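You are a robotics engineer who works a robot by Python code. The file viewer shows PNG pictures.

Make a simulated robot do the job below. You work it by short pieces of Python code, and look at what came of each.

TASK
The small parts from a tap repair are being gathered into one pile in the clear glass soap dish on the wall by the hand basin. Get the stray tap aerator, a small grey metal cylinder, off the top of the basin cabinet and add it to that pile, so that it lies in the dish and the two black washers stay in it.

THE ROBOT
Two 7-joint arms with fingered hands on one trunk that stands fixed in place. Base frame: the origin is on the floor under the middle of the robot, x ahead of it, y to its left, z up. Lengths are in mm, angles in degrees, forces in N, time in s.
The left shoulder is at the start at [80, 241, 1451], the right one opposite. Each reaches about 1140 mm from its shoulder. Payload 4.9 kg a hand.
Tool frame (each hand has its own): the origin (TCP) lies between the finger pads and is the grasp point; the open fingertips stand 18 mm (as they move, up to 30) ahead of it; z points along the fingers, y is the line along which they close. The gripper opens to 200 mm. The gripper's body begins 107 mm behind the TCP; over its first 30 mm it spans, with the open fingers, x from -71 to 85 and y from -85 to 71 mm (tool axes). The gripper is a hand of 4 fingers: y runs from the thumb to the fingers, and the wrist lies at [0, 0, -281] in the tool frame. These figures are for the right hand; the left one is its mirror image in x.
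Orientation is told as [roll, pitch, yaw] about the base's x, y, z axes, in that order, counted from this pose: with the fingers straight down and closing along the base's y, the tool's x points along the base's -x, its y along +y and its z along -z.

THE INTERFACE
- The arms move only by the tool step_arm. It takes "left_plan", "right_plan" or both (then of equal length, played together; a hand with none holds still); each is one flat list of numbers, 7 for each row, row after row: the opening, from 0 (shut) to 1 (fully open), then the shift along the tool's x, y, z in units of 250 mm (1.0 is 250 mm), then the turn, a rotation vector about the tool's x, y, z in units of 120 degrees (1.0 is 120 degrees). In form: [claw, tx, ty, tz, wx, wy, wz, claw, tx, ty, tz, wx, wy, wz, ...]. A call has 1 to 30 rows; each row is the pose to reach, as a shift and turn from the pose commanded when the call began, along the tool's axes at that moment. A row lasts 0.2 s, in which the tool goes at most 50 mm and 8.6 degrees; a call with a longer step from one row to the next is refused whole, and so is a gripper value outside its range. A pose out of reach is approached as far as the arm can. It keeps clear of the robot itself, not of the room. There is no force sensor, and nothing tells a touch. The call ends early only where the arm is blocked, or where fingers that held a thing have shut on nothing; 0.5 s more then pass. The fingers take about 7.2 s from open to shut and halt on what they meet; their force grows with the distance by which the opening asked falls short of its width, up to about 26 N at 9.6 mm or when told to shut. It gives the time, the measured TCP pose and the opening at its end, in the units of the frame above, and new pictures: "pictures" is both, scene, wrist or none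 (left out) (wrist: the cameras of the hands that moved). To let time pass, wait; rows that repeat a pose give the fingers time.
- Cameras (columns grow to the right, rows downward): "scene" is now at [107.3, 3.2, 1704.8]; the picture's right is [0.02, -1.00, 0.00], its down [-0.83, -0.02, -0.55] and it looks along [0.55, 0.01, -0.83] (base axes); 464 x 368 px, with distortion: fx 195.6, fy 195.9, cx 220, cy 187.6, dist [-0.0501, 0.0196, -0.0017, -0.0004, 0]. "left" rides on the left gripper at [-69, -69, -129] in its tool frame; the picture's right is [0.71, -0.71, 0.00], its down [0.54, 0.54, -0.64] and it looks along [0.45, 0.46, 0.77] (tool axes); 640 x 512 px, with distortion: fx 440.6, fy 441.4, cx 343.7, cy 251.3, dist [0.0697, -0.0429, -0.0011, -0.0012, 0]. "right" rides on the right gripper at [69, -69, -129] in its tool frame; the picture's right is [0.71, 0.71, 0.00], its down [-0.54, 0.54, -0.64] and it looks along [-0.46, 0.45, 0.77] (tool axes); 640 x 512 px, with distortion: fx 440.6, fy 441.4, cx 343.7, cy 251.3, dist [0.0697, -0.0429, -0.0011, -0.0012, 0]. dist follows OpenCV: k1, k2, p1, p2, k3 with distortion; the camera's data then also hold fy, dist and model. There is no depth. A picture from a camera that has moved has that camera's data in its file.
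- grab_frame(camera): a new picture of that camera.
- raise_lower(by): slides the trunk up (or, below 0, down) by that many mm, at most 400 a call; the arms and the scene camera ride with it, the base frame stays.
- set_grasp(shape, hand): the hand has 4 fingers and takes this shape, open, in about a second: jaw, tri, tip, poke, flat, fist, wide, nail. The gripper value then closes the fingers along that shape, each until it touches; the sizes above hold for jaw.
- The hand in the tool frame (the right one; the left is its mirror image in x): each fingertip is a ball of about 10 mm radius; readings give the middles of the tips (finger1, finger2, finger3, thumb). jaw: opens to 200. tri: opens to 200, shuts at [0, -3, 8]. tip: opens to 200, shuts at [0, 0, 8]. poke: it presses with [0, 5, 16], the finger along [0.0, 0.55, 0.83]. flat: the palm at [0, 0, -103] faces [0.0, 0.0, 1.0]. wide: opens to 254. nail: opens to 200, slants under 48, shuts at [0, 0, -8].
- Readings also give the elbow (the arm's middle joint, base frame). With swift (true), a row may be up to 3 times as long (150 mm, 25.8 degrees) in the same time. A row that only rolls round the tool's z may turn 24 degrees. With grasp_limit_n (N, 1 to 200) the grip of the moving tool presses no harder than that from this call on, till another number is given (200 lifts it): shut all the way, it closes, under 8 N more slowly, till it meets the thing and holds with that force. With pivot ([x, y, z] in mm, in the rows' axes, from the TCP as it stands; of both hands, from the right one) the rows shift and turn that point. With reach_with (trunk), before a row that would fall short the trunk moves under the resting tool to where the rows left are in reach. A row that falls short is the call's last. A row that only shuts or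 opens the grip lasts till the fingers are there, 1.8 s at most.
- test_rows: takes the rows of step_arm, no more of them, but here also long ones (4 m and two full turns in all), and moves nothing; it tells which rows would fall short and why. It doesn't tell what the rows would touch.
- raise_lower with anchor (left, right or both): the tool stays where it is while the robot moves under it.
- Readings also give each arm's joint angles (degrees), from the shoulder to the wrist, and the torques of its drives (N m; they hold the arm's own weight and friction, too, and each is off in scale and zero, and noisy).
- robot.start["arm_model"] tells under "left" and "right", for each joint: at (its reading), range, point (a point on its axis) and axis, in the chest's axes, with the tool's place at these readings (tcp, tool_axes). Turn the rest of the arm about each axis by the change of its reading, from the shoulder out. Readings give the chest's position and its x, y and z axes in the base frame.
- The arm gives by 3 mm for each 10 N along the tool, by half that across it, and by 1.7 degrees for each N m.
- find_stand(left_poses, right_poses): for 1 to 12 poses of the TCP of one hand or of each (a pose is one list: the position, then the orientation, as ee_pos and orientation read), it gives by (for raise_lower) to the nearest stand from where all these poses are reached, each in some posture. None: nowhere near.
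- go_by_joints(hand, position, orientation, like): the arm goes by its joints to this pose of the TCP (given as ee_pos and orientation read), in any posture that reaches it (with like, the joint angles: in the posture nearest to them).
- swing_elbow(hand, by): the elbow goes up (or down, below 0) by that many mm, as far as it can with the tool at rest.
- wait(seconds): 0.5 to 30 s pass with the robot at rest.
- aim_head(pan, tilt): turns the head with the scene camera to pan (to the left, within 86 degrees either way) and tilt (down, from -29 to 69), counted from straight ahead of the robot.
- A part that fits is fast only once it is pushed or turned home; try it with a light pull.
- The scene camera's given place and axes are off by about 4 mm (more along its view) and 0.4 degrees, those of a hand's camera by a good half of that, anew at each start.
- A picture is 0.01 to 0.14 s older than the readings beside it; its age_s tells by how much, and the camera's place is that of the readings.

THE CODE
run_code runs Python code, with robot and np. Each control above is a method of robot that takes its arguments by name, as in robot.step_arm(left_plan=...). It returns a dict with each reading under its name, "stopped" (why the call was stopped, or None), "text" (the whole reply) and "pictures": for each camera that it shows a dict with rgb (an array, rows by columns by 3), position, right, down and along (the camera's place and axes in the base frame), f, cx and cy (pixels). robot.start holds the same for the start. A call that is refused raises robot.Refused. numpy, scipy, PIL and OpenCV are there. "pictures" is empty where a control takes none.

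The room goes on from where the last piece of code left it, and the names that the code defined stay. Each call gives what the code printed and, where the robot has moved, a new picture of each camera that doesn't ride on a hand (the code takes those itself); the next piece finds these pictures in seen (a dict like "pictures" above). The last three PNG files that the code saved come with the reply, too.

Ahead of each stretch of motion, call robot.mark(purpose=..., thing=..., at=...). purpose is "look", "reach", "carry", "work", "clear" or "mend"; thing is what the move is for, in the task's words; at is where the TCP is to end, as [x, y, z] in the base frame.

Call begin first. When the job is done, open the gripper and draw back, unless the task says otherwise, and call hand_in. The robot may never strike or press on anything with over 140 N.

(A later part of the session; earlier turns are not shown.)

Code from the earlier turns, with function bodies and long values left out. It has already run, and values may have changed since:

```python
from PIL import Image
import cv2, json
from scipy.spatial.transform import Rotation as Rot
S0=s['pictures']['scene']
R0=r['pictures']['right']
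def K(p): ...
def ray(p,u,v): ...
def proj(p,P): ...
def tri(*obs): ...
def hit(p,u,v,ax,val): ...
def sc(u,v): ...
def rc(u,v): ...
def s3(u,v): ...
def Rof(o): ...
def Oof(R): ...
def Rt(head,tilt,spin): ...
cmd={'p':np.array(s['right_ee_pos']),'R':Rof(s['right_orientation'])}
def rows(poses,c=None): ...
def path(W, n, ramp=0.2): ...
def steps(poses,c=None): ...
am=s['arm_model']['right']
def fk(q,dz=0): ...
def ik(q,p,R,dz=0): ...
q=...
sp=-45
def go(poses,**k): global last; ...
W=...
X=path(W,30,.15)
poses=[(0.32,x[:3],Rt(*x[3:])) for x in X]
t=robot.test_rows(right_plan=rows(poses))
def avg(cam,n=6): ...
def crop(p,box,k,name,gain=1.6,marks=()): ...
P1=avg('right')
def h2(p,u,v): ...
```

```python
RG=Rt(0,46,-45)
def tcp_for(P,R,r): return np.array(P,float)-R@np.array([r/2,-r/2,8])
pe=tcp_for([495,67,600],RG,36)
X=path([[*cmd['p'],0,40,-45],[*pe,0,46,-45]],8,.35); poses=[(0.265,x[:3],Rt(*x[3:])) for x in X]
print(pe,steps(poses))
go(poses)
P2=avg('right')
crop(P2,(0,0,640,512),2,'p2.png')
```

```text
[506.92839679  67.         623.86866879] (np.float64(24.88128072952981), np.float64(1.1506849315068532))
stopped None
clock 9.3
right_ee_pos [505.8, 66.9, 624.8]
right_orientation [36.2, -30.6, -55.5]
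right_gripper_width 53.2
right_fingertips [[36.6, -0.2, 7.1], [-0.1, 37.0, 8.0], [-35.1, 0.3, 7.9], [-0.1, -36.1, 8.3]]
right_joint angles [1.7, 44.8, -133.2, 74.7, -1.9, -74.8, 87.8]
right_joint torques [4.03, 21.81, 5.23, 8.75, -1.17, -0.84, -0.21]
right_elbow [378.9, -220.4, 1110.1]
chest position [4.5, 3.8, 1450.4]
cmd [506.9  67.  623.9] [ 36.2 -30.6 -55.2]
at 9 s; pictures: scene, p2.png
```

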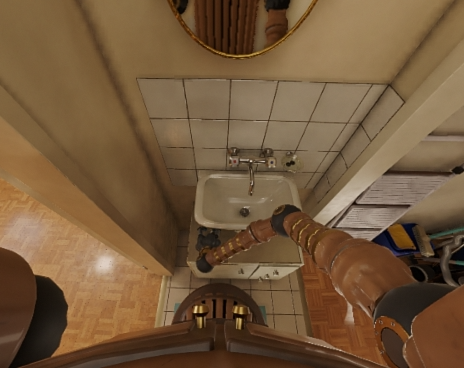

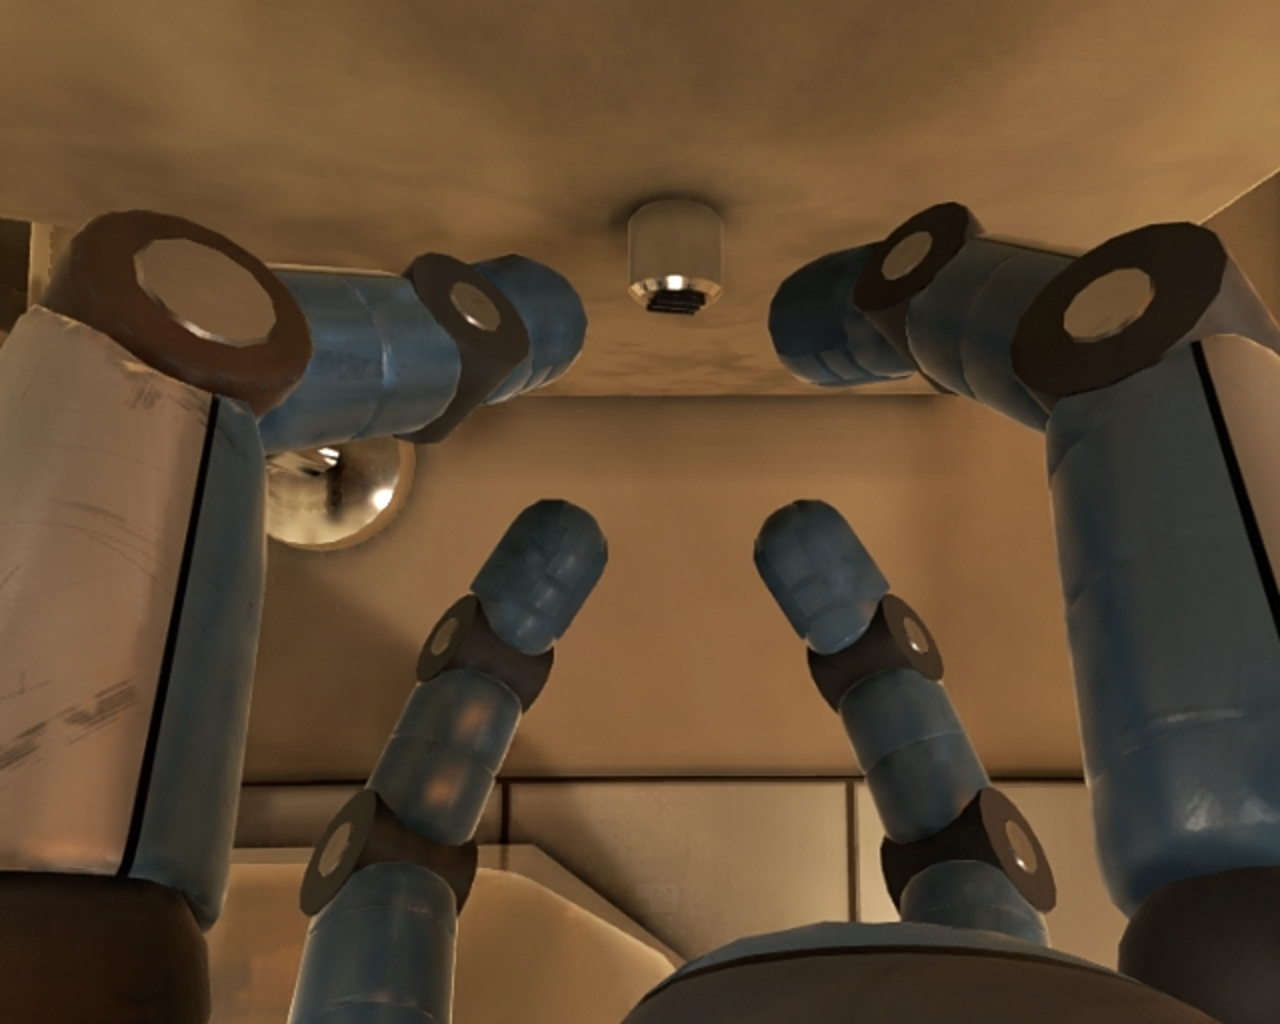

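```python
def tips_base(l):
    R=Rof(l['right_orientation']);return np.array(l['right_fingertips'])@R.T+l['right_ee_pos']
T=tips_base(last);print(T.round(1)); print(proj(P2,T).round(1))
crop(P2,(300,90,380,170),12,'a2.png',2)
def ball(p,c,r,n=24):
    d=c-p['position'];d/=np.linalg.norm(d);a=np.cross(d,[0,0,1.]);a/=np.linalg.norm(a);b=np.cross(d,a)
    return proj(p,[c+r*(a*np.cos(t)+b*np.sin(t)) for t in np.linspace(0,2*np.pi,n)])
crop(P2,(200,90,480,340),4,'t2.png',2,np.vstack([ball(P2,c,10) for c in T]))
print(P2['position'])
g1=P1['rgb'].astype(float).sum(2);g2=P2['rgb'].astype(float).sum(2)
print(list(zip(range(318,355),g1[134:142,318:355].mean(0).round())))
print(list(zip(range(309,367),g2[125:137,309:367].mean(0).round())))
print(list(zip(range(115,160),g1[115:160,339:343].mean(1).round())))
print(list(zip(range(95,162),g2[95:162,343:349].mean(1).round())))
```

```text
[[493.   92.7 601.1]
 [529.9  92.9 638.1]
 [528.7  42.2 637.3]
 [494.   41.4 600.7]]
[[419.6 156.4]
 [406.4 267.8]
 [285.8 266. ]
 [270.2 156.4]]
[343.8  67.5 643.6]
[(318, np.float64(122.0)), (319, np.float64(120.0)), (320, np.float64(115.0)), (321, np.float64(126.0)), (322, np.float64(159.0)), (323, np.float64(149.0)), (324, np.float64(146.0)), (325, np.float64(148.0)), (326, np.float64(149.0)), (327, np.float64(151.0)), (328, np.float64(149.0)), (329, np.float64(148.0)), (330, np.float64(149.0)), (331, np.float64(148.0)), (332, np.float64(148.0)), (333, np.float64(155.0)), (334, np.float64(168.0)), (335, np.float64(176.0)), (336, np.float64(178.0)), (337, np.float64(174.0)), (338, np.float64(158.0)), (339, np.float64(151.0)), (340, np.float64(150.0)), (341, np.float64(149.0)), (342, np.float64(149.0)), (343, np.float64(147.0)), (344, np.float64(147.0)), (345, np.float64(144.0)), (346, np.float64(142.0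)), (347, np.float64(141.0)), (348, np.float64(141.0)), (349, np.float64(144.0)), (350, np.float64(154.0)), (351, np.float64(162.0)), (352, np.float64(165.0)), (353, np.float64(163.0)), (354, np.float64(162.0))]
[(309, np.float64(142.0)), (310, np.float64(142.0)), (311, np.float64(140.0)), (312, np.float64(140.0)), (313, np.float64(140.0)), (314, np.float64(164.0)), (315, np.float64(131.0)), (316, np.float64(127.0)), (317, np.float64(136.0)), (318, np.float64(142.0)), (319, np.float64(142.0)), (320, np.float64(143.0)), (321, np.float64(144.0)), (322, np.float64(143.0)), (323, np.float64(144.0)), (324, np.float64(143.0)), (325, np.float64(143.0)), (326, np.float64(143.0)), (327, np.float64(143.0)), (328, np.float64(142.0)), (329, np.float64(140.0)), (330, np.float64(138.0)), (331, np.float64(137.0)), (332, np.float64(136.0)), (333, np.float64(135.0)), (334, np.float64(138.0)), (335, np.float64(138.0)), (336, np.float64(138.0)), (337, np.float64(138.0)), (338, np.float64(138.0)), (339, np.float64(138.0)), (340, np.float64(140.0)), (341, np.float64(141.0)), (342, np.float64(141.0)), (343, np.float64(140.0)), (344, np.float64(138.0)), (345, np.float64(138.0)), (346, np.float64(138.0)), (347, np.float64(138.0)), (348, np.float64(137.0)), (349, np.float64(139.0)), (350, np.float64(140.0)), (351, np.float64(141.0)), (352, np.float64(141.0)), (353, np.float64(141.0)), (354, np.float64(141.0)), (355, np.float64(140.0)), (356, np.float64(140.0)), (357, np.float64(139.0)), (358, np.float64(138.0)), (359, np.float64(139.0)), (360, np.float64(157.0)), (361, np.float64(174.0)), (362, np.float64(163.0)), (363, np.float64(164.0)), (364, np.float64(165.0)), (365, np.float64(167.0)), (366, np.float64(169.0))]
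[(115, np.float64(154.0)), (116, np.float64(138.0)), (117, np.float64(128.0)), (118, np.float64(118.0)), (119, np.float64(112.0)), (120, np.float64(99.0)), (121, np.float64(103.0)), (122, np.float64(114.0)), (123, np.float64(118.0)), (124, np.float64(122.0)), (125, np.float64(127.0)), (126, np.float64(133.0)), (127, np.float64(139.0)), (128, np.float64(142.0)), (129, np.float64(145.0)), (130, np.float64(146.0)), (131, np.float64(147.0)), (132, np.float64(148.0)), (133, np.float64(148.0)), (134, np.float64(149.0)), (135, np.float64(149.0)), (136, np.float64(148.0)), (137, np.float64(149.0)), (138, np.float64(151.0)), (139, np.float64(152.0)), (140, np.float64(150.0)), (141, np.float64(150.0)), (142, np.float64(200.0)), (143, np.float64(209.0)), (144, np.float64(210.0)), (145, np.float64(189.0)), (146, np.float64(103.0)), (147, np.float64(61.0)), (148, np.float64(33.0)), (149, np.float64(40.0)), (150, np.float64(51.0)), (151, np.float64(42.0)), (152, np.float64(36.0)), (153, np.float64(66.0)), (154, np.float64(64.0)), (155, np.float64(108.0)), (156, np.float64(151.0)), (157, np.float64(150.0)), (158, np.float64(147.0)), (159, np.float64(147.0))]
[(95, np.float64(110.0)), (96, np.float64(102.0)), (97, np.float64(91.0)), (98, np.float64(87.0)), (99, np.float64(78.0)), (100, np.float64(86.0)), (101, np.float64(99.0)), (102, np.float64(101.0)), (103, np.float64(106.0)), (104, np.float64(111.0)), (105, np.float64(114.0)), (106, np.float64(116.0)), (107, np.float64(123.0)), (108, np.float64(128.0)), (109, np.float64(133.0)), (110, np.float64(136.0)), (111, np.float64(139.0)), (112, np.float64(140.0)), (113, np.float64(142.0)), (114, np.float64(143.0)), (115, np.float64(146.0)), (116, np.float64(145.0)), (117, np.float64(145.0)), (118, np.float64(145.0)), (119, np.float64(145.0)),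 (120, np.float64(144.0)), (121, np.float64(143.0)), (122, np.float64(141.0)), (123, np.float64(140.0)), (124, np.float64(141.0)), (125, np.float64(140.0)), (126, np.float64(140.0)), (127, np.float64(139.0)), (128, np.float64(139.0)), (129, np.float64(138.0)), (130, np.float64(138.0)), (131, np.float64(138.0)), (132, np.float64(137.0)), (133, np.float64(137.0)), (134, np.float64(137.0)), (135, np.float64(137.0)), (136, np.float64(138.0)), (137, np.float64(140.0)), (138, np.float64(145.0)), (139, np.float64(170.0)), (140, np.float64(182.0)), (141, np.float64(178.0)), (142, np.float64(146.0)), (143, np.float64(147.0)), (144, np.float64(117.0)), (145, np.float64(58.0)), (146, np.float64(30.0)), (147, np.float64(28.0)), (148, np.float64(40.0)), (149, np.float64(33.0)), (150, np.float64(33.0)), (151, np.float64(47.0)), (152, np.float64(58.0)), (153, np.float64(28.0)), (154, np.float64(47.0)), (155, np.float64(76.0)), (156, np.float64(81.0)), (157, np.float64(124.0)), (158, np.float64(156.0)), (159, np.float64(156.0)), (160, np.float64(158.0)), (161, np.float64(158.0))]
at 9 s; pictures: a2.png, t2.png
```

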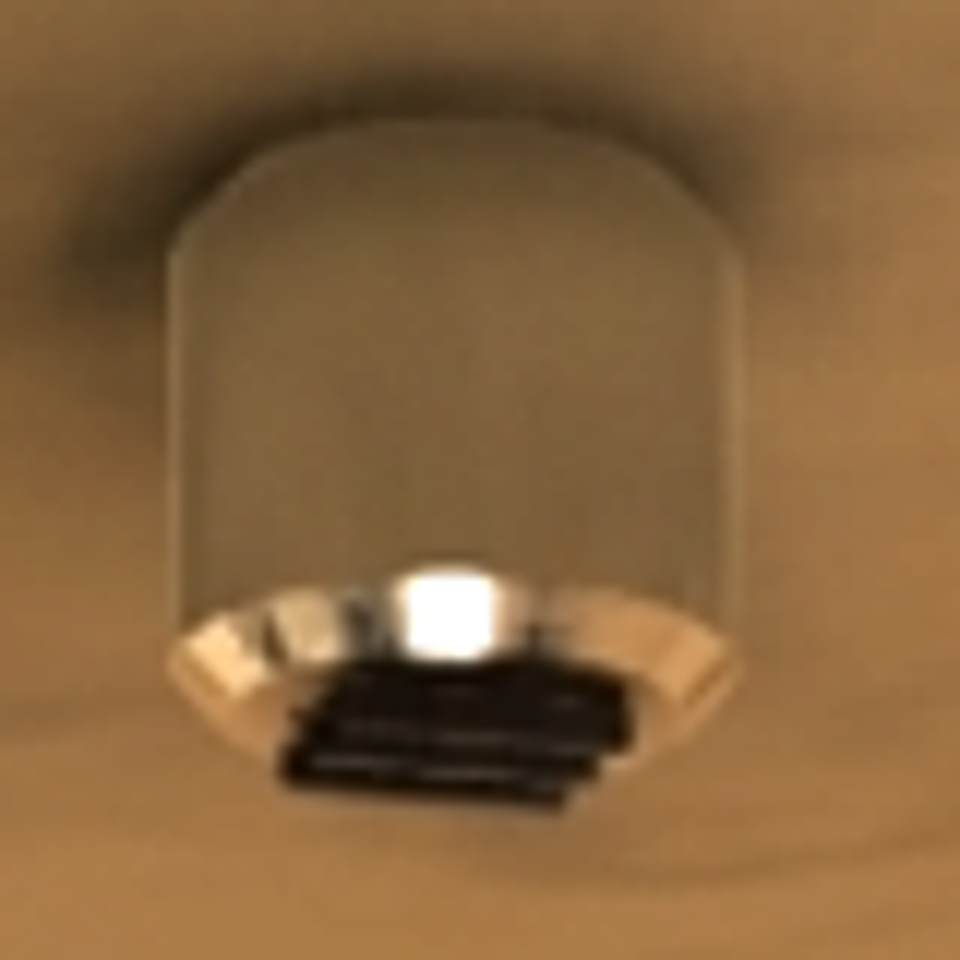

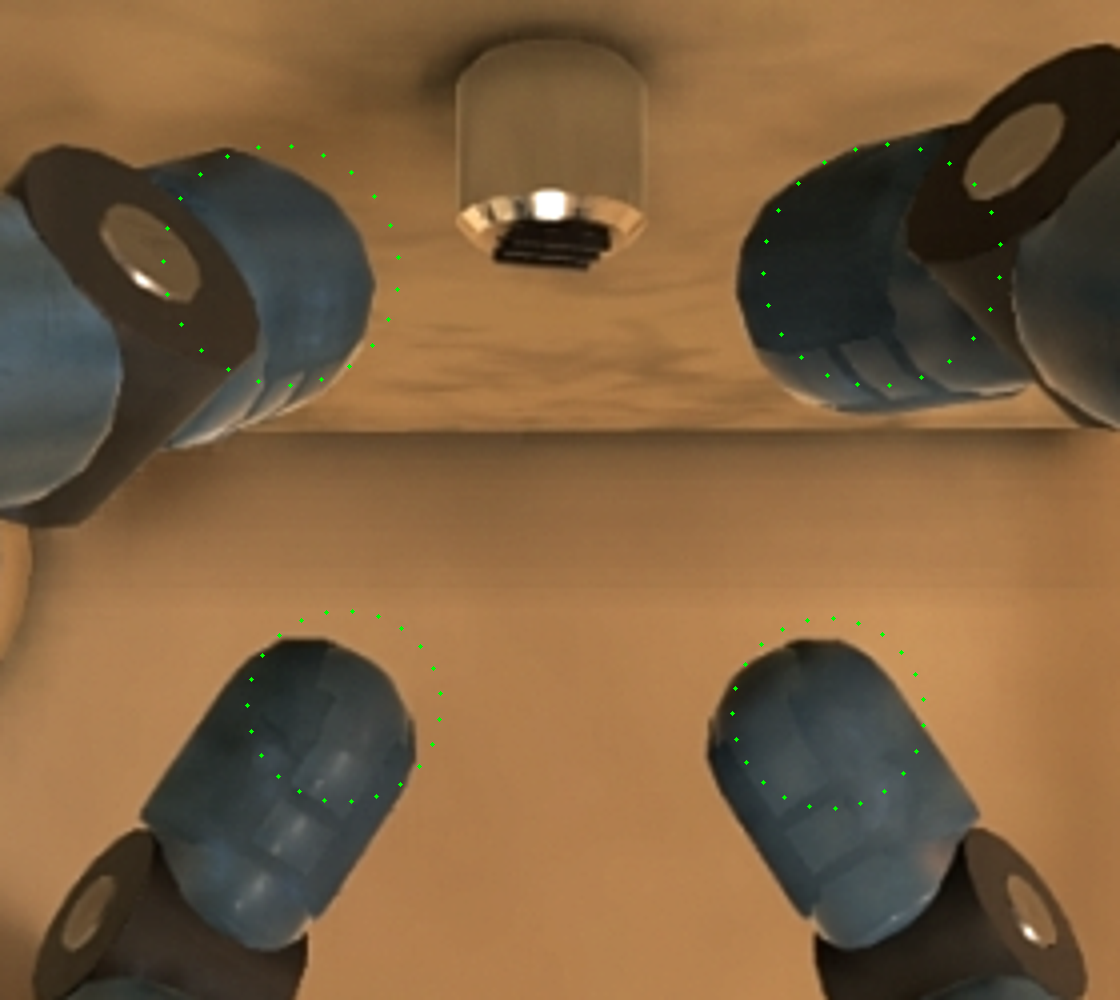

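```python
print('highlight',tri((P1,335.43,142.86),(P2,336.9,140.67)))
print('bottom',tri((P1,335.5,120.3),(P2,337.3,99.3)))
print('grille',tri((P1,341.6,155.4),(P2,346.4,157.2)))
print('tile1',tri(h2(P1,810,707),h2(P2,850,779)),'tile2',tri(h2(P1,538,708),h2(P2,506,779)))
print('back edge',tri(h2(P1,675,411),h2(P2,677,396)))
S2=avg('scene',10)
crop(S2,(180,215,245,280),16,'s2.png',2.2)
# rectified cabinet top from both views
def rect(p,z,xs,ys):
    G=np.array([[x,y,z] for x in xs for y in ys]);uv=proj(p,G).reshape(len(xs),len(ys),2).astype(np.float32)
    return cv2.remap(p['rgb'].astype(np.float32),uv[...,0],uv[...,1],cv2.INTER_CUBIC)
xs=np.arange(600,410,-.5);ys=np.arange(215,-60,-.5)
out=[]
for p in (P1,P2):
    g=np.log(rect(p,565,xs,ys).sum(2).clip(1));g=cv2.GaussianBlur(g,(0,0),2)-cv2.GaussianBlur(g,(0,0),20);out.append(np.clip(128+g*2500,0,255))
Image.fromarray(np.hstack(out).astype(np.uint8)).save('rect.png')
xs=np.arange(515,470,-.5);ys=np.arange(150,-15,-.5)
for z in range(556,578,2):
    o=[]
    for p in (P1,P2):
        g=np.log(rect(p,z,xs,ys).sum(2).clip(1));o.append((cv2.GaussianBlur(g,(0,0),2)-cv2.GaussianBlur(g,(0,0),10))[10:-10,10:-10].ravel())
    print(z,np.corrcoef(o)[0,1].round(3))
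```

```text
highlight (array([542.6,  64.4, 579.6]), [1.0, 1.0])
bottom (array([561. ,  64.1, 552.7]), [0.9, 0.9])
grille (array([561.4,  68.8, 581.8]), [1.1, 1.1])
tile1 (array([770.5, 142.9, 745. ]), [1.4, 1.4]) tile2 (array([769.9, -19. , 745.3]), [1.7, 1.7])
back edge (array([774.5,  61.3, 561.8]), [1.5, 1.5])
556 -0.021
558 -0.112
560 -0.132
562 0.245
564 0.232
566 0.225
568 0.147
570 0.018
572 0.003
574 0.0
576 0.003
at 9 s; pictures: s2.png, rect.png
```

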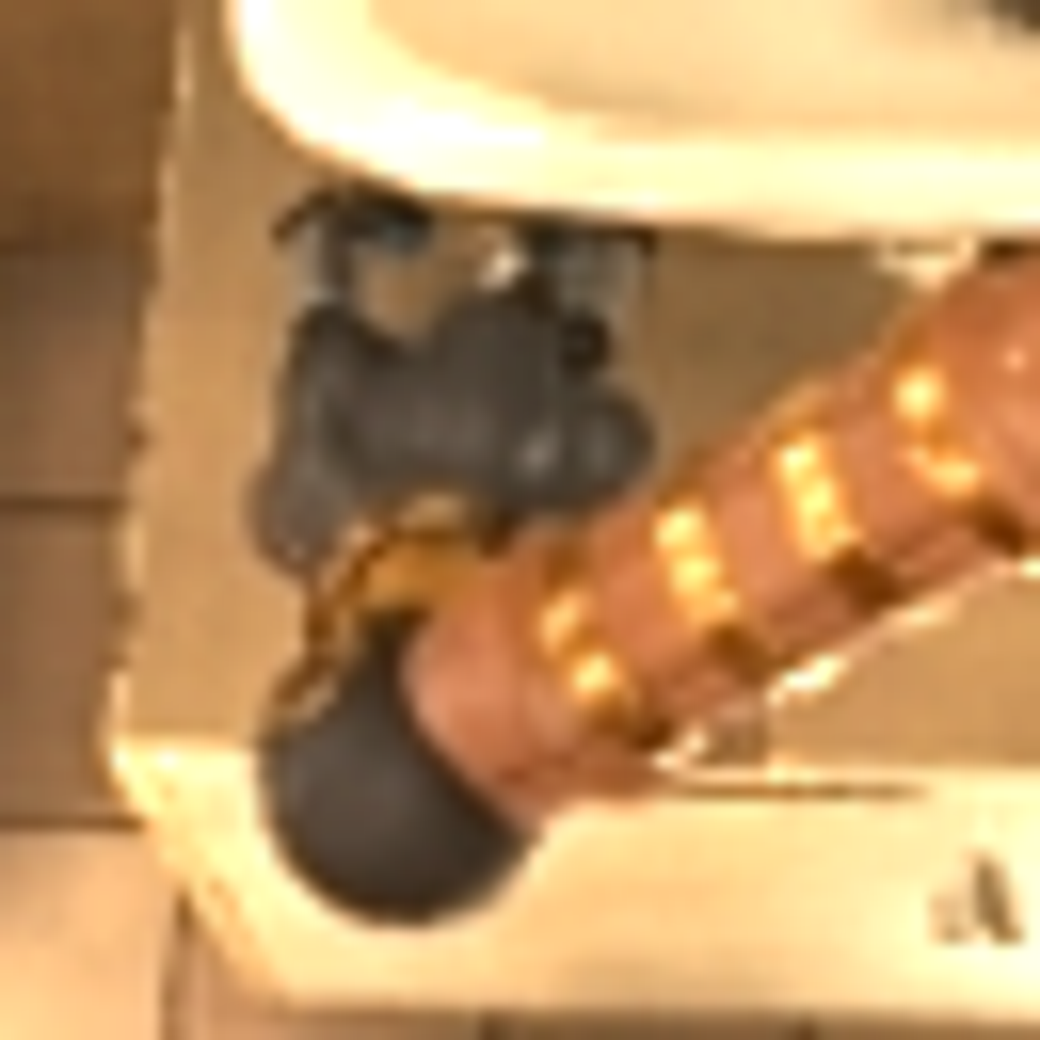

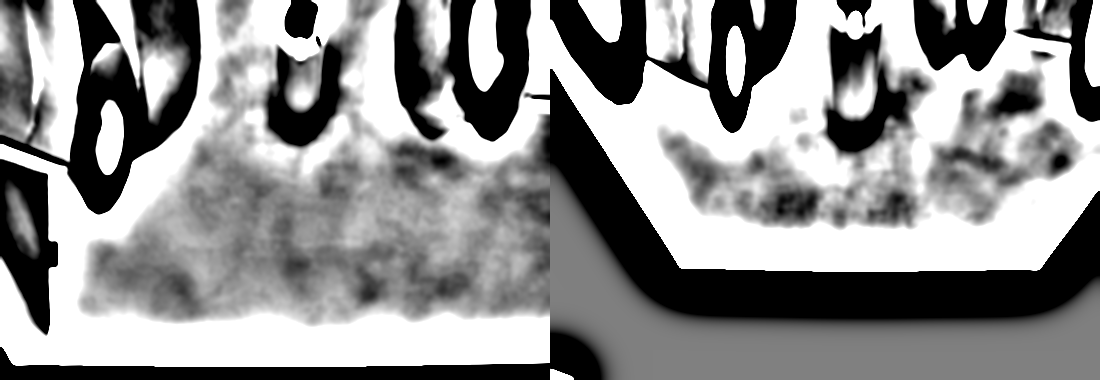

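```python
from scipy.optimize import least_squares
def adj(p,t,w):
    M=np.array([p['right'],p['down'],p['along']]).T
    q=dict(p);q['position']=np.array(p['position'])+M@t
    M2=M@Rot.from_rotvec(w,degrees=True).as_matrix();q['right'],q['down'],q['along']=M2.T;return q
def px2(u,v):return ((u+.5)/2-.5,(v+.5)/2-.5)
cams={'S':S0,'R0':R0,'P1':P1,'P2':P2}
obs={ 'drain':[('S',sc(520,575)[1:],.5),('R0',px2(876,211),1)],'blue':[('S',sc(709,227)[1:],.3),('R0',px2(779,431),.7)],'red':[('S',sc(449,220)[1:],.3),('R0',px2(944,575),.7)],
 'wL':[('S',sc(825,239)[1:],.3),('R0',px2(612,321),.7)],'wR':[('S',sc(853,229)[1:],.3),('R0',px2(571,308),.7)],
 'cabFL':[('S',sc(118,925)[1:],.7),('R0',px2(1200,194),1.5)],
 't1':[('P1',px2(810,707),.6),('P2',px2(850,779),.6)],'t2':[('P1',px2(538,708),.8),('P2',px2(506,779),.6)],
 'hl':[('P1',(335.43,142.86),.4),('P2',(336.9,140.67),.4)],
 'g1':[('P1',(341.6,155.4),.5),('P2',(346.4,157.2),.5)],'g2':[('P1',(326.6,152.7),.5),('P2',(322.6,154.3),.5)],
 'top':[('P1',(335.8,150.2),.5),('P2',(337.4,150.5),.5),('S',(209.9,229.9),.5)],
 'wt1':[('S',sc(648,138)[1:],.5),('R0',px2(689,524),1)],'wt2':[('S',s3(805,361)[1:],.5),('R0',px2(688,735),.7)],'wt3':[('S',s3(686,359)[1:],.5),('R0',px2(881,851),.7)]}
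names=list(obs); X0=np.array([tri(*[(cams[c],*uv) for c,uv,_ in obs[n]])[0] for n in names])
Tt=np.array([[36.3,0,8],[0,36.3,8],[-36.3,0,8],[0,-36.3,8]])@Rof(last['right_orientation']).T+last['right_ee_pos']
tipobs=proj(P2,Tt)+[-6,4]
def getc(x):
    return {'S':adj(S0,x[0:3],x[3:6]),**{k:adj(cams[k],x[6:9]+x[12+6*i:15+6*i],x[9:12]+x[15+6*i:18+6*i]) for i,k in enumerate(('R0','P1','P2'))}}
def res(x):
    C=getc(x);Pn=x[30:].reshape(-1,3)
    r_=[x[0:3]/[2.5,2.5,5],x[3:6]/.3,x[6:9]/[1.5,1.5,2.5],x[9:12]/.2]+[x[12+6*i:18+6*i]/[.5,.5,.5,.12,.12,.12] for i in range(3)]
    for n,P in zip(names,Pn):
        for c,uv,sg in obs[n]: r_.append((proj(C[c],P)[0]-uv)/sg)
    r_.append(((proj(C['P2'],Tt)-tipobs)/[1.5,4]).ravel())
    wx=np.array([Pn[names.index(n)][0] for n in ('t1','t2','wt1','wt2','wt3')]);r_.append((wx-wx.mean())/1.5)
    return np.concatenate(r_)
sol=least_squares(res,np.r_[np.zeros(30),X0.ravel()]);sd=np.sqrt(np.diag(np.linalg.inv(sol.jac.T@sol.jac)))
print(sol.cost,sol.x[:30].round(2))
for i,n in enumerate(names):print(n,sol.x[30+3*i:33+3*i].round(1),sd[30+3*i:33+3*i].round(1))
C=getc(sol.x); wx=sol.x[30+3*names.index('t1')]
print('back edge',hit(C['P1'],*px2(675,411),0,wx+4),hit(C['P2'],*px2(677,396),0,wx+4))
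for z in (560,562,564): print(z,hit(C['P1'],335.5,120.4,2,z),hit(C['P2'],337.3,99.3,2,z))
```

```text
7.651927737351792 [ 0.15 -0.52  1.44  0.08  0.13 -0.26  1.49 -1.07 -0.31  0.11 -0.06 -0.07
 -0.06 -0.06 -0.02  0.04 -0.03 -0.01 -0.32 -0.01  0.15  0.07 -0.11  0.01
  0.54 -0.05 -0.14 -0.07  0.12 -0.02]
drain [ 590.9 -119.7  749.5] [3.1 2.8 7.5]
blue [ 660.5 -201.5 1079.7] [2.1 1.8 3.5]
red [ 660.5  -44.5 1079.6] [2.2 2.2 3.4]
wL [ 699.9 -294.6 1025.8] [2.6 1.7 4.4]
wR [ 711.2 -315.7 1023.7] [2.7 1.7 4.6]
cabFL [368.2 197.1 542.3] [ 3.9  5.7 12. ]
t1 [759.  142.4 741.2] [2.8 1.1 1.5]
t2 [759.4 -15.9 741.6] [2.8 1.3 1.6]
hl [534.4  65.7 580.9] [5.7 0.4 2. ]
g1 [552.2  69.9 583.1] [5.9 0.4 1.8]
g2 [546.3  58.8 583.4] [5.9 0.5 1.9]
top [546.3  65.7 581.6] [4.7 0.4 1.5]
wt1 [ 757.8 -175.6 1057.6] [2.7 2.3 4.1]
wt2 [ 759.3 -173.4 1214.7] [2.5 2.2 2.8]
wt3 [ 759.1  -16.5 1213.5] [2.5 2.8 2.9]
back edge [763.   62.4 562.1] [763.   62.4 562.5]
560 [541.5  65.5 560. ] [540.2  65.7 560. ]
562 [537.5  65.6 562. ] [535.5  65.8 562. ]
564 [533.4  65.7 564. ] [530.7  65.9 564. ]
at 9 s; pictures: none, as the robot has not moved
```

```python
CAL=(sol.x[6:9].copy(),sol.x[9:12].copy())
pe=tcp_for([543.5,65.8,574.3],RG,36.3)
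X=path([[*cmd['p'],0,46,-45],[*pe,0,46,-45]],7,.4); poses=[(0.265,x[:3],Rt(*x[3:])) for x in X]
go(poses)
P3=avg('right')
print(tips_base(last).round(1))
crop(P3,(0,0,640,512),2,'p3.png')
crop(P3,(280,100,400,210),9,'a3.png',2)
```

```text
stopped None
clock 11.1
right_ee_pos [556.3, 65.8, 598.4]
right_orientation [36.1, -30.5, -55.5]
right_gripper_width 53.2
right_fingertips [[36.6, -0.2, 7.1], [-0.1, 37.0, 8.0], [-35.1, 0.3, 7.9], [-0.1, -36.1, 8.3]]
right_joint angles [-1.0, 44.1, -130.6, 64.4, -1.1, -66.3, 87.2]
right_joint torques [3.31, 23.36, 6.04, 6.55, -1.12, -0.62, -0.13]
right_elbow [372.0, -206.4, 1109.9]
chest position [4.6, 3.8, 1450.1]
cmd [555.6  65.8 598.3] [ 36.2 -30.6 -55.2]
[[543.4  91.6 574.8]
 [580.5  91.7 611.7]
 [579.2  41.1 610.9]
 [544.4  40.3 574.3]]
at 11 s; pictures: scene, p3.png, a3.png
```

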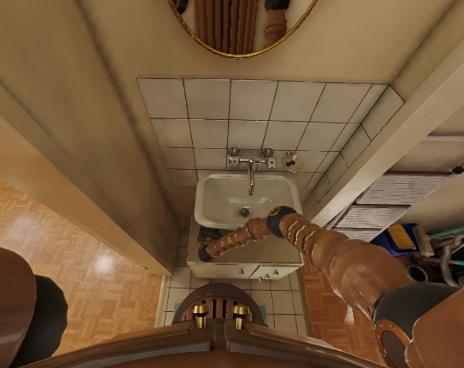

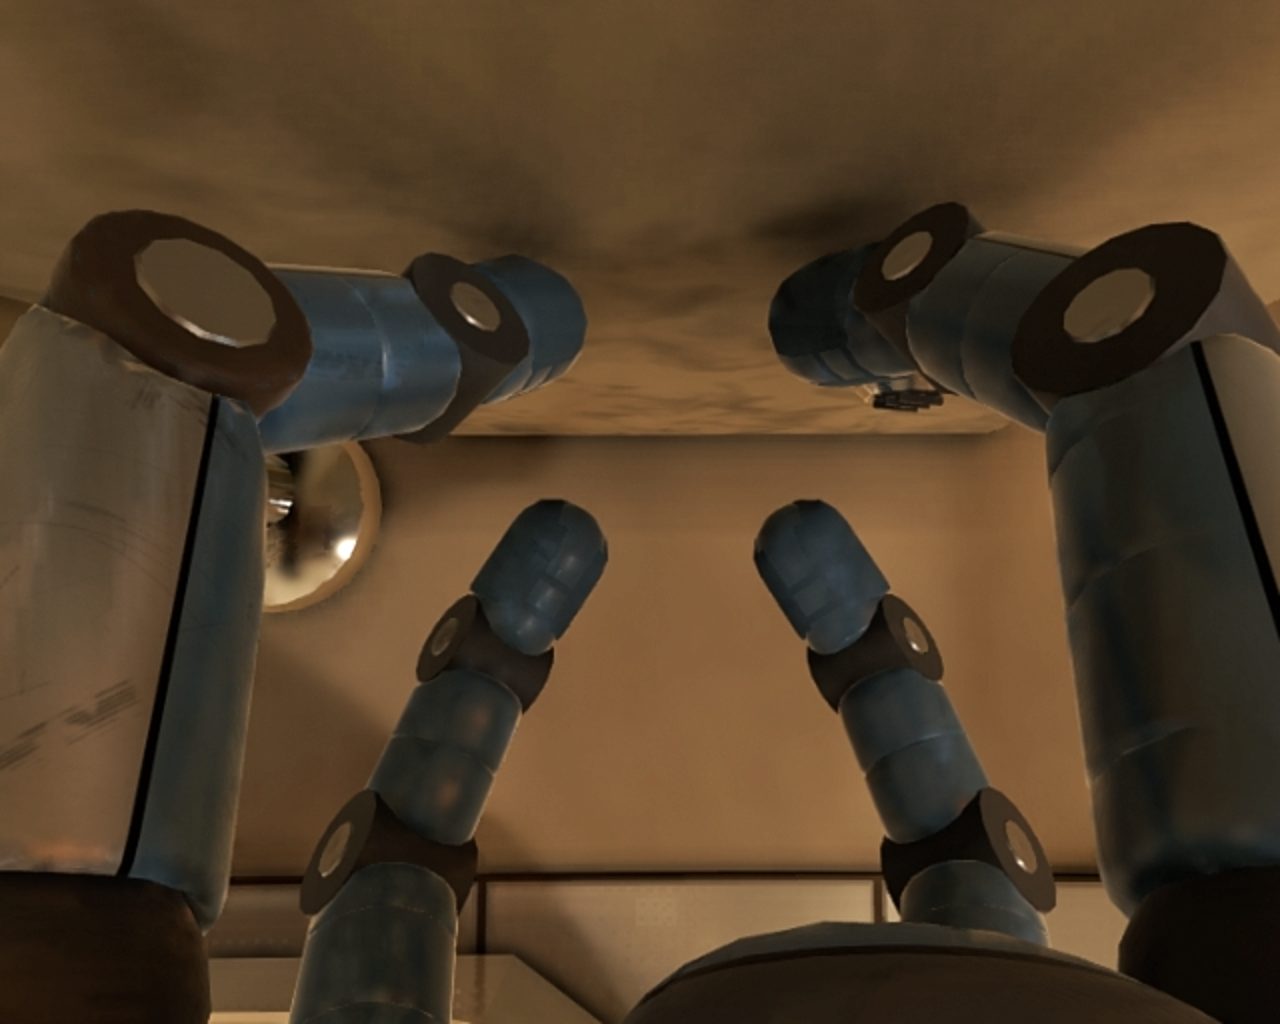

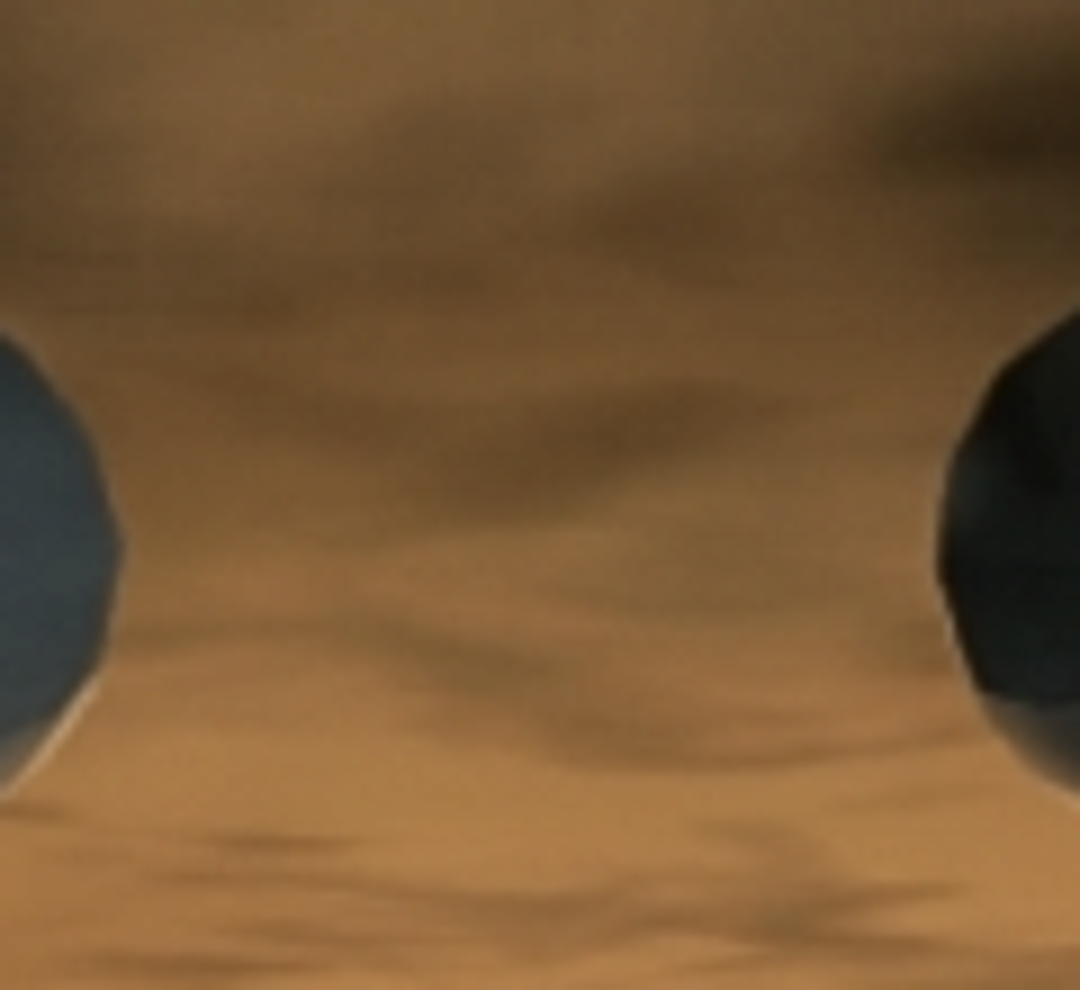

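```python
P3b=avg('right')
crop(P3b,(380,130,520,240),8,'a3.png',2.5)
c3=adj(P3b,*CAL)
for z in (581,582.5,584): print(hit(c3,453.5,198.5,2,z))
print(c3['position'],np.abs(P3b['rgb'].astype(float)-P3['rgb'])[185:210,430:480].mean())
print(last['text'])
```

```text
[573.5 113.7 581. ]
[565.6 111.8 582.5]
[557.8 109.9 584. ]
[393.22545793  69.49187635 615.46136151] 0.9370666666666667
clock: 11.1
left_ee_pos: [509.3, 737.3, 1315.4]
left_orientation: [-0.1, 0.1, 0.0]
left_gripper_width: 199.8
left_shape: jaw
left_fingertips: [[-110.4, 0.0, 7.9], [0.8, 110.0, 8.5], [109.9, 0.1, 7.8], [-0.7, -110.5, 8.0]]
left_joint angles: [90.1, 89.4, -70.0, 89.9, -90.7, 109.9, -90.4]
left_joint torques: [1.77, 36.47, 17.52, 4.51, 0.16, -0.41, -0.06]
left_elbow: [119.5, 690.4, 1461.8]
right_ee_pos: [556.3, 65.8, 598.4]
right_orientation: [36.1, -30.5, -55.5]
right_gripper_width: 53.2
right_shape: jaw
right_fingertips: [[36.6, -0.2, 7.1], [-0.1, 37.0, 8.0], [-35.1, 0.3, 7.9], [-0.1, -36.1, 8.3]]
right_joint angles: [-1.0, 44.1, -130.6, 64.4, -1.1, -66.3, 87.2]
right_joint torques: [3.31, 23.36, 6.04, 6.55, -1.12, -0.62, -0.13]
right_elbow: [372.0, -206.4, 1109.9]
right joints allow a turn about the tool's z of: [130.0, -270.0]
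trunk travel left (down, up): [-469.0, 371.0]
chest position: [4.6, 3.8, 1450.1]
chest axes: [[1.0, 0.0, -0.0032], [0.0, 1.0, -0.0031], [0.0032, 0.0031, 1.0]]
head pan, tilt: [1.3, 56.2]
at 11 s; pictures: a3.png
```

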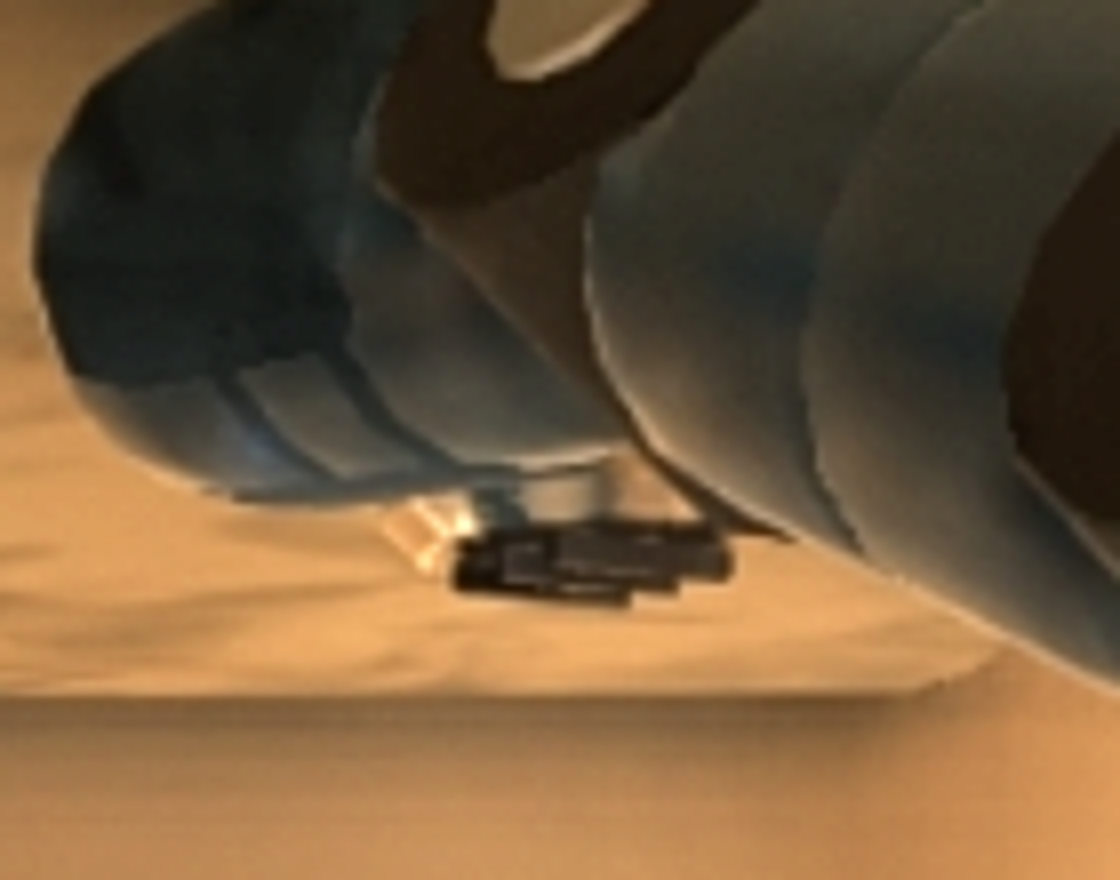

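```python
robot.mark(purpose='mend',thing='tap aerator',at=[float(v) for v in tcp_for([564.5,112,574.3],RG,36.3)])
W=[[*cmd['p'],0,46,-45],[*tcp_for([531,84,578],RG,36.3),0,46,-45],[*tcp_for([531,112,581],RG,36.3),0,46,-45]]
X=path(W,6,.35); poses=[(0.265,x[:3],Rt(*x[3:])) for x in X]
go(poses)
P4=avg('right')
print(tips_base(last).round(1))
crop(P4,(0,0,640,512),2,'p4.png')
crop(P4,(295,115,385,205),11,'a4.png',2)
```

```text
stopped None
clock 12.6
right_ee_pos [543.3, 112.9, 606.7]
right_orientation [36.2, -30.6, -55.5]
right_gripper_width 53.2
right_fingertips [[36.6, -0.2, 7.1], [-0.1, 37.0, 8.0], [-35.1, 0.3, 7.9], [-0.1, -36.1, 8.3]]
right_joint angles [-7.7, 42.9, -125.1, 61.3, 0.9, -67.7, 85.5]
right_joint torques [4.05, 25.53, 5.32, 7.72, -1.2, -0.52, -0.19]
right_elbow [358.5, -168.7, 1106.2]
chest position [4.3, 5.2, 1451.6]
cmd [543.1 112.  605. ] [ 36.2 -30.6 -55.2]
[[530.5 138.7 583. ]
 [567.4 138.9 620. ]
 [566.2  88.2 619.2]
 [531.5  87.4 582.6]]
at 13 s; pictures: scene, p4.png, a4.png
```

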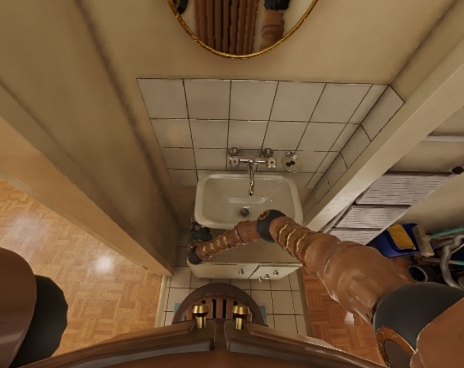

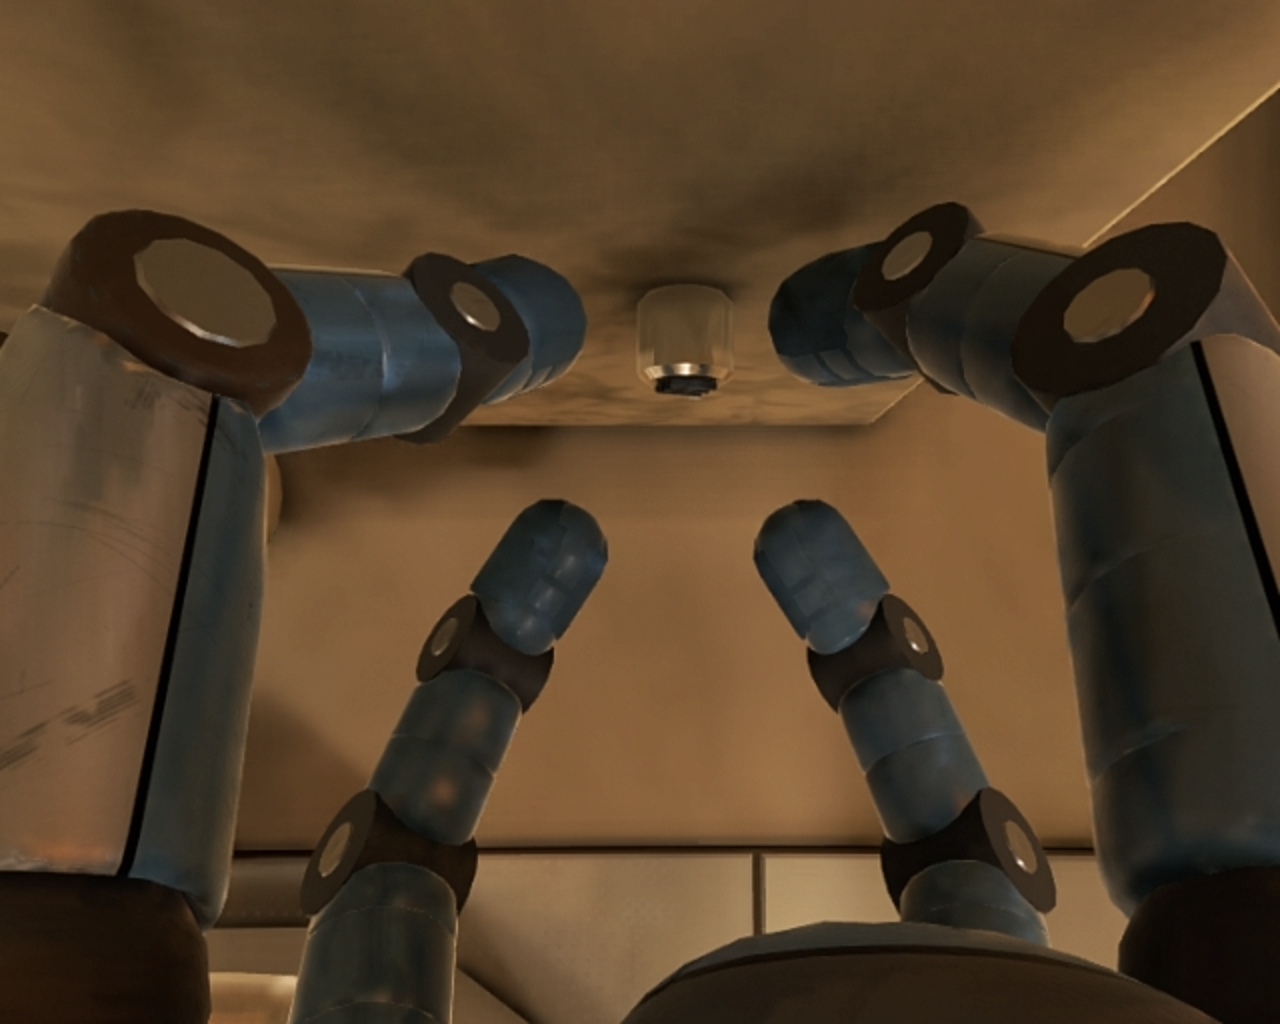

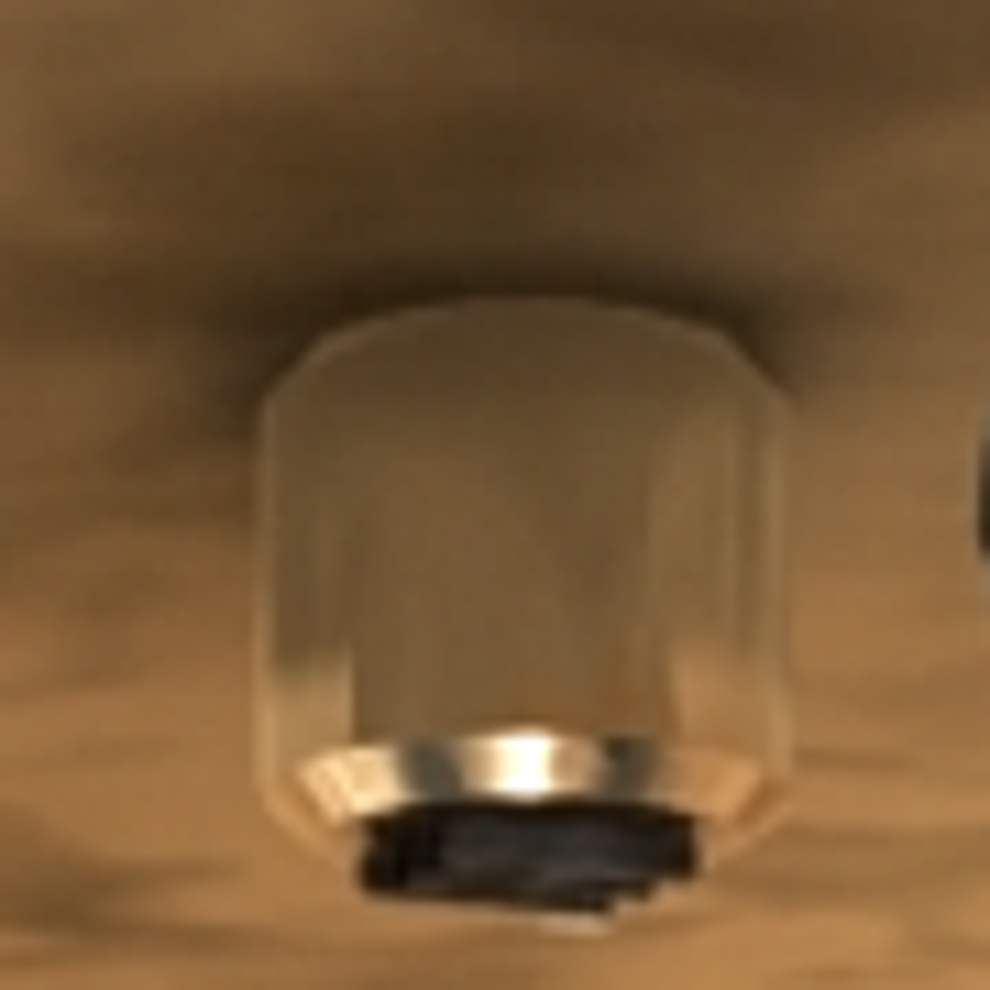

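```python
c4=adj(P4,*CAL)
def cp(box,k,u,v): return box[0]+(u+.5)/k-.5,box[1]+(v+.5)/k-.5
print('grille mid',tri((c3,*cp((380,130),8,591,566)),(c4,*cp((295,115),11,529,862))))
print('grille corner',tri((c3,*cp((380,130),8,631,604)),(c4,*cp((295,115),11,612,910))))
print('tile',tri((c3,*px2(877,877)),(c4,*px2(758,851))))
print('back edge',hit(c4,*px2(680,425),0,763),hit(c3,*px2(680,435),0,763))
for z in (560,562,564,566): print(z,hit(c4,*cp((295,115),11,525,293),2,z))
print(c4['position'])
```

```text
grille mid (array([576.2, 114.3, 582.3]), [1.0, 1.0])
grille corner (array([581.7, 117.7, 583.3]), [1.0, 1.0])
tile (array([758.6, 142.8, 740.1]), [1.2, 1.2])
back edge [763.  109.9 562.1] [763.   64.3 560.4]
560 [575.5 114.  560. ]
562 [569.4 114.1 562. ]
564 [563.2 114.2 564. ]
566 [557.1 114.2 566. ]
[379.9287204  116.09156476 623.55999135]
at 13 s; pictures: none, as the robot has not moved
```

```python
pe=tcp_for([574,114.0,574.0],RG,36.3)
robot.mark(purpose='reach',thing='tap aerator',at=[float(v) for v in pe])
X=path([[*cmd['p'],0,46,-45],[*pe,0,46,-45]],6,.4); poses=[(0.265,x[:3],Rt(*x[3:])) for x in X]
go(poses)
P5=avg('right')
print(tips_base(last).round(1))
crop(P5,(0,0,640,512),2,'p5.png')
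crop(P5,(280,100,400,210),9,'a5.png',2)
```

```text
stopped None
clock 14.3
right_ee_pos [586.1, 115.1, 598.5]
right_orientation [36.2, -30.6, -55.5]
right_gripper_width 53.2
right_fingertips [[36.6, -0.2, 7.1], [-0.1, 37.0, 8.0], [-35.1, 0.3, 7.9], [-0.1, -36.1, 8.3]]
right_joint angles [-10.3, 43.5, -122.9, 53.9, 2.6, -61.5, 84.3]
right_joint torques [3.22, 25.88, 4.48, 5.6, -1.03, -0.74, -0.15]
right_elbow [360.1, -152.3, 1110.6]
chest position [4.5, 5.2, 1451.2]
cmd [586.1 114.  598. ] [ 36.2 -30.6 -55.2]
[[573.3 140.9 574.8]
 [610.2 141.1 611.8]
 [609.   90.4 611. ]
 [574.3  89.6 574.4]]
at 14 s; pictures: scene, p5.png, a5.png
```

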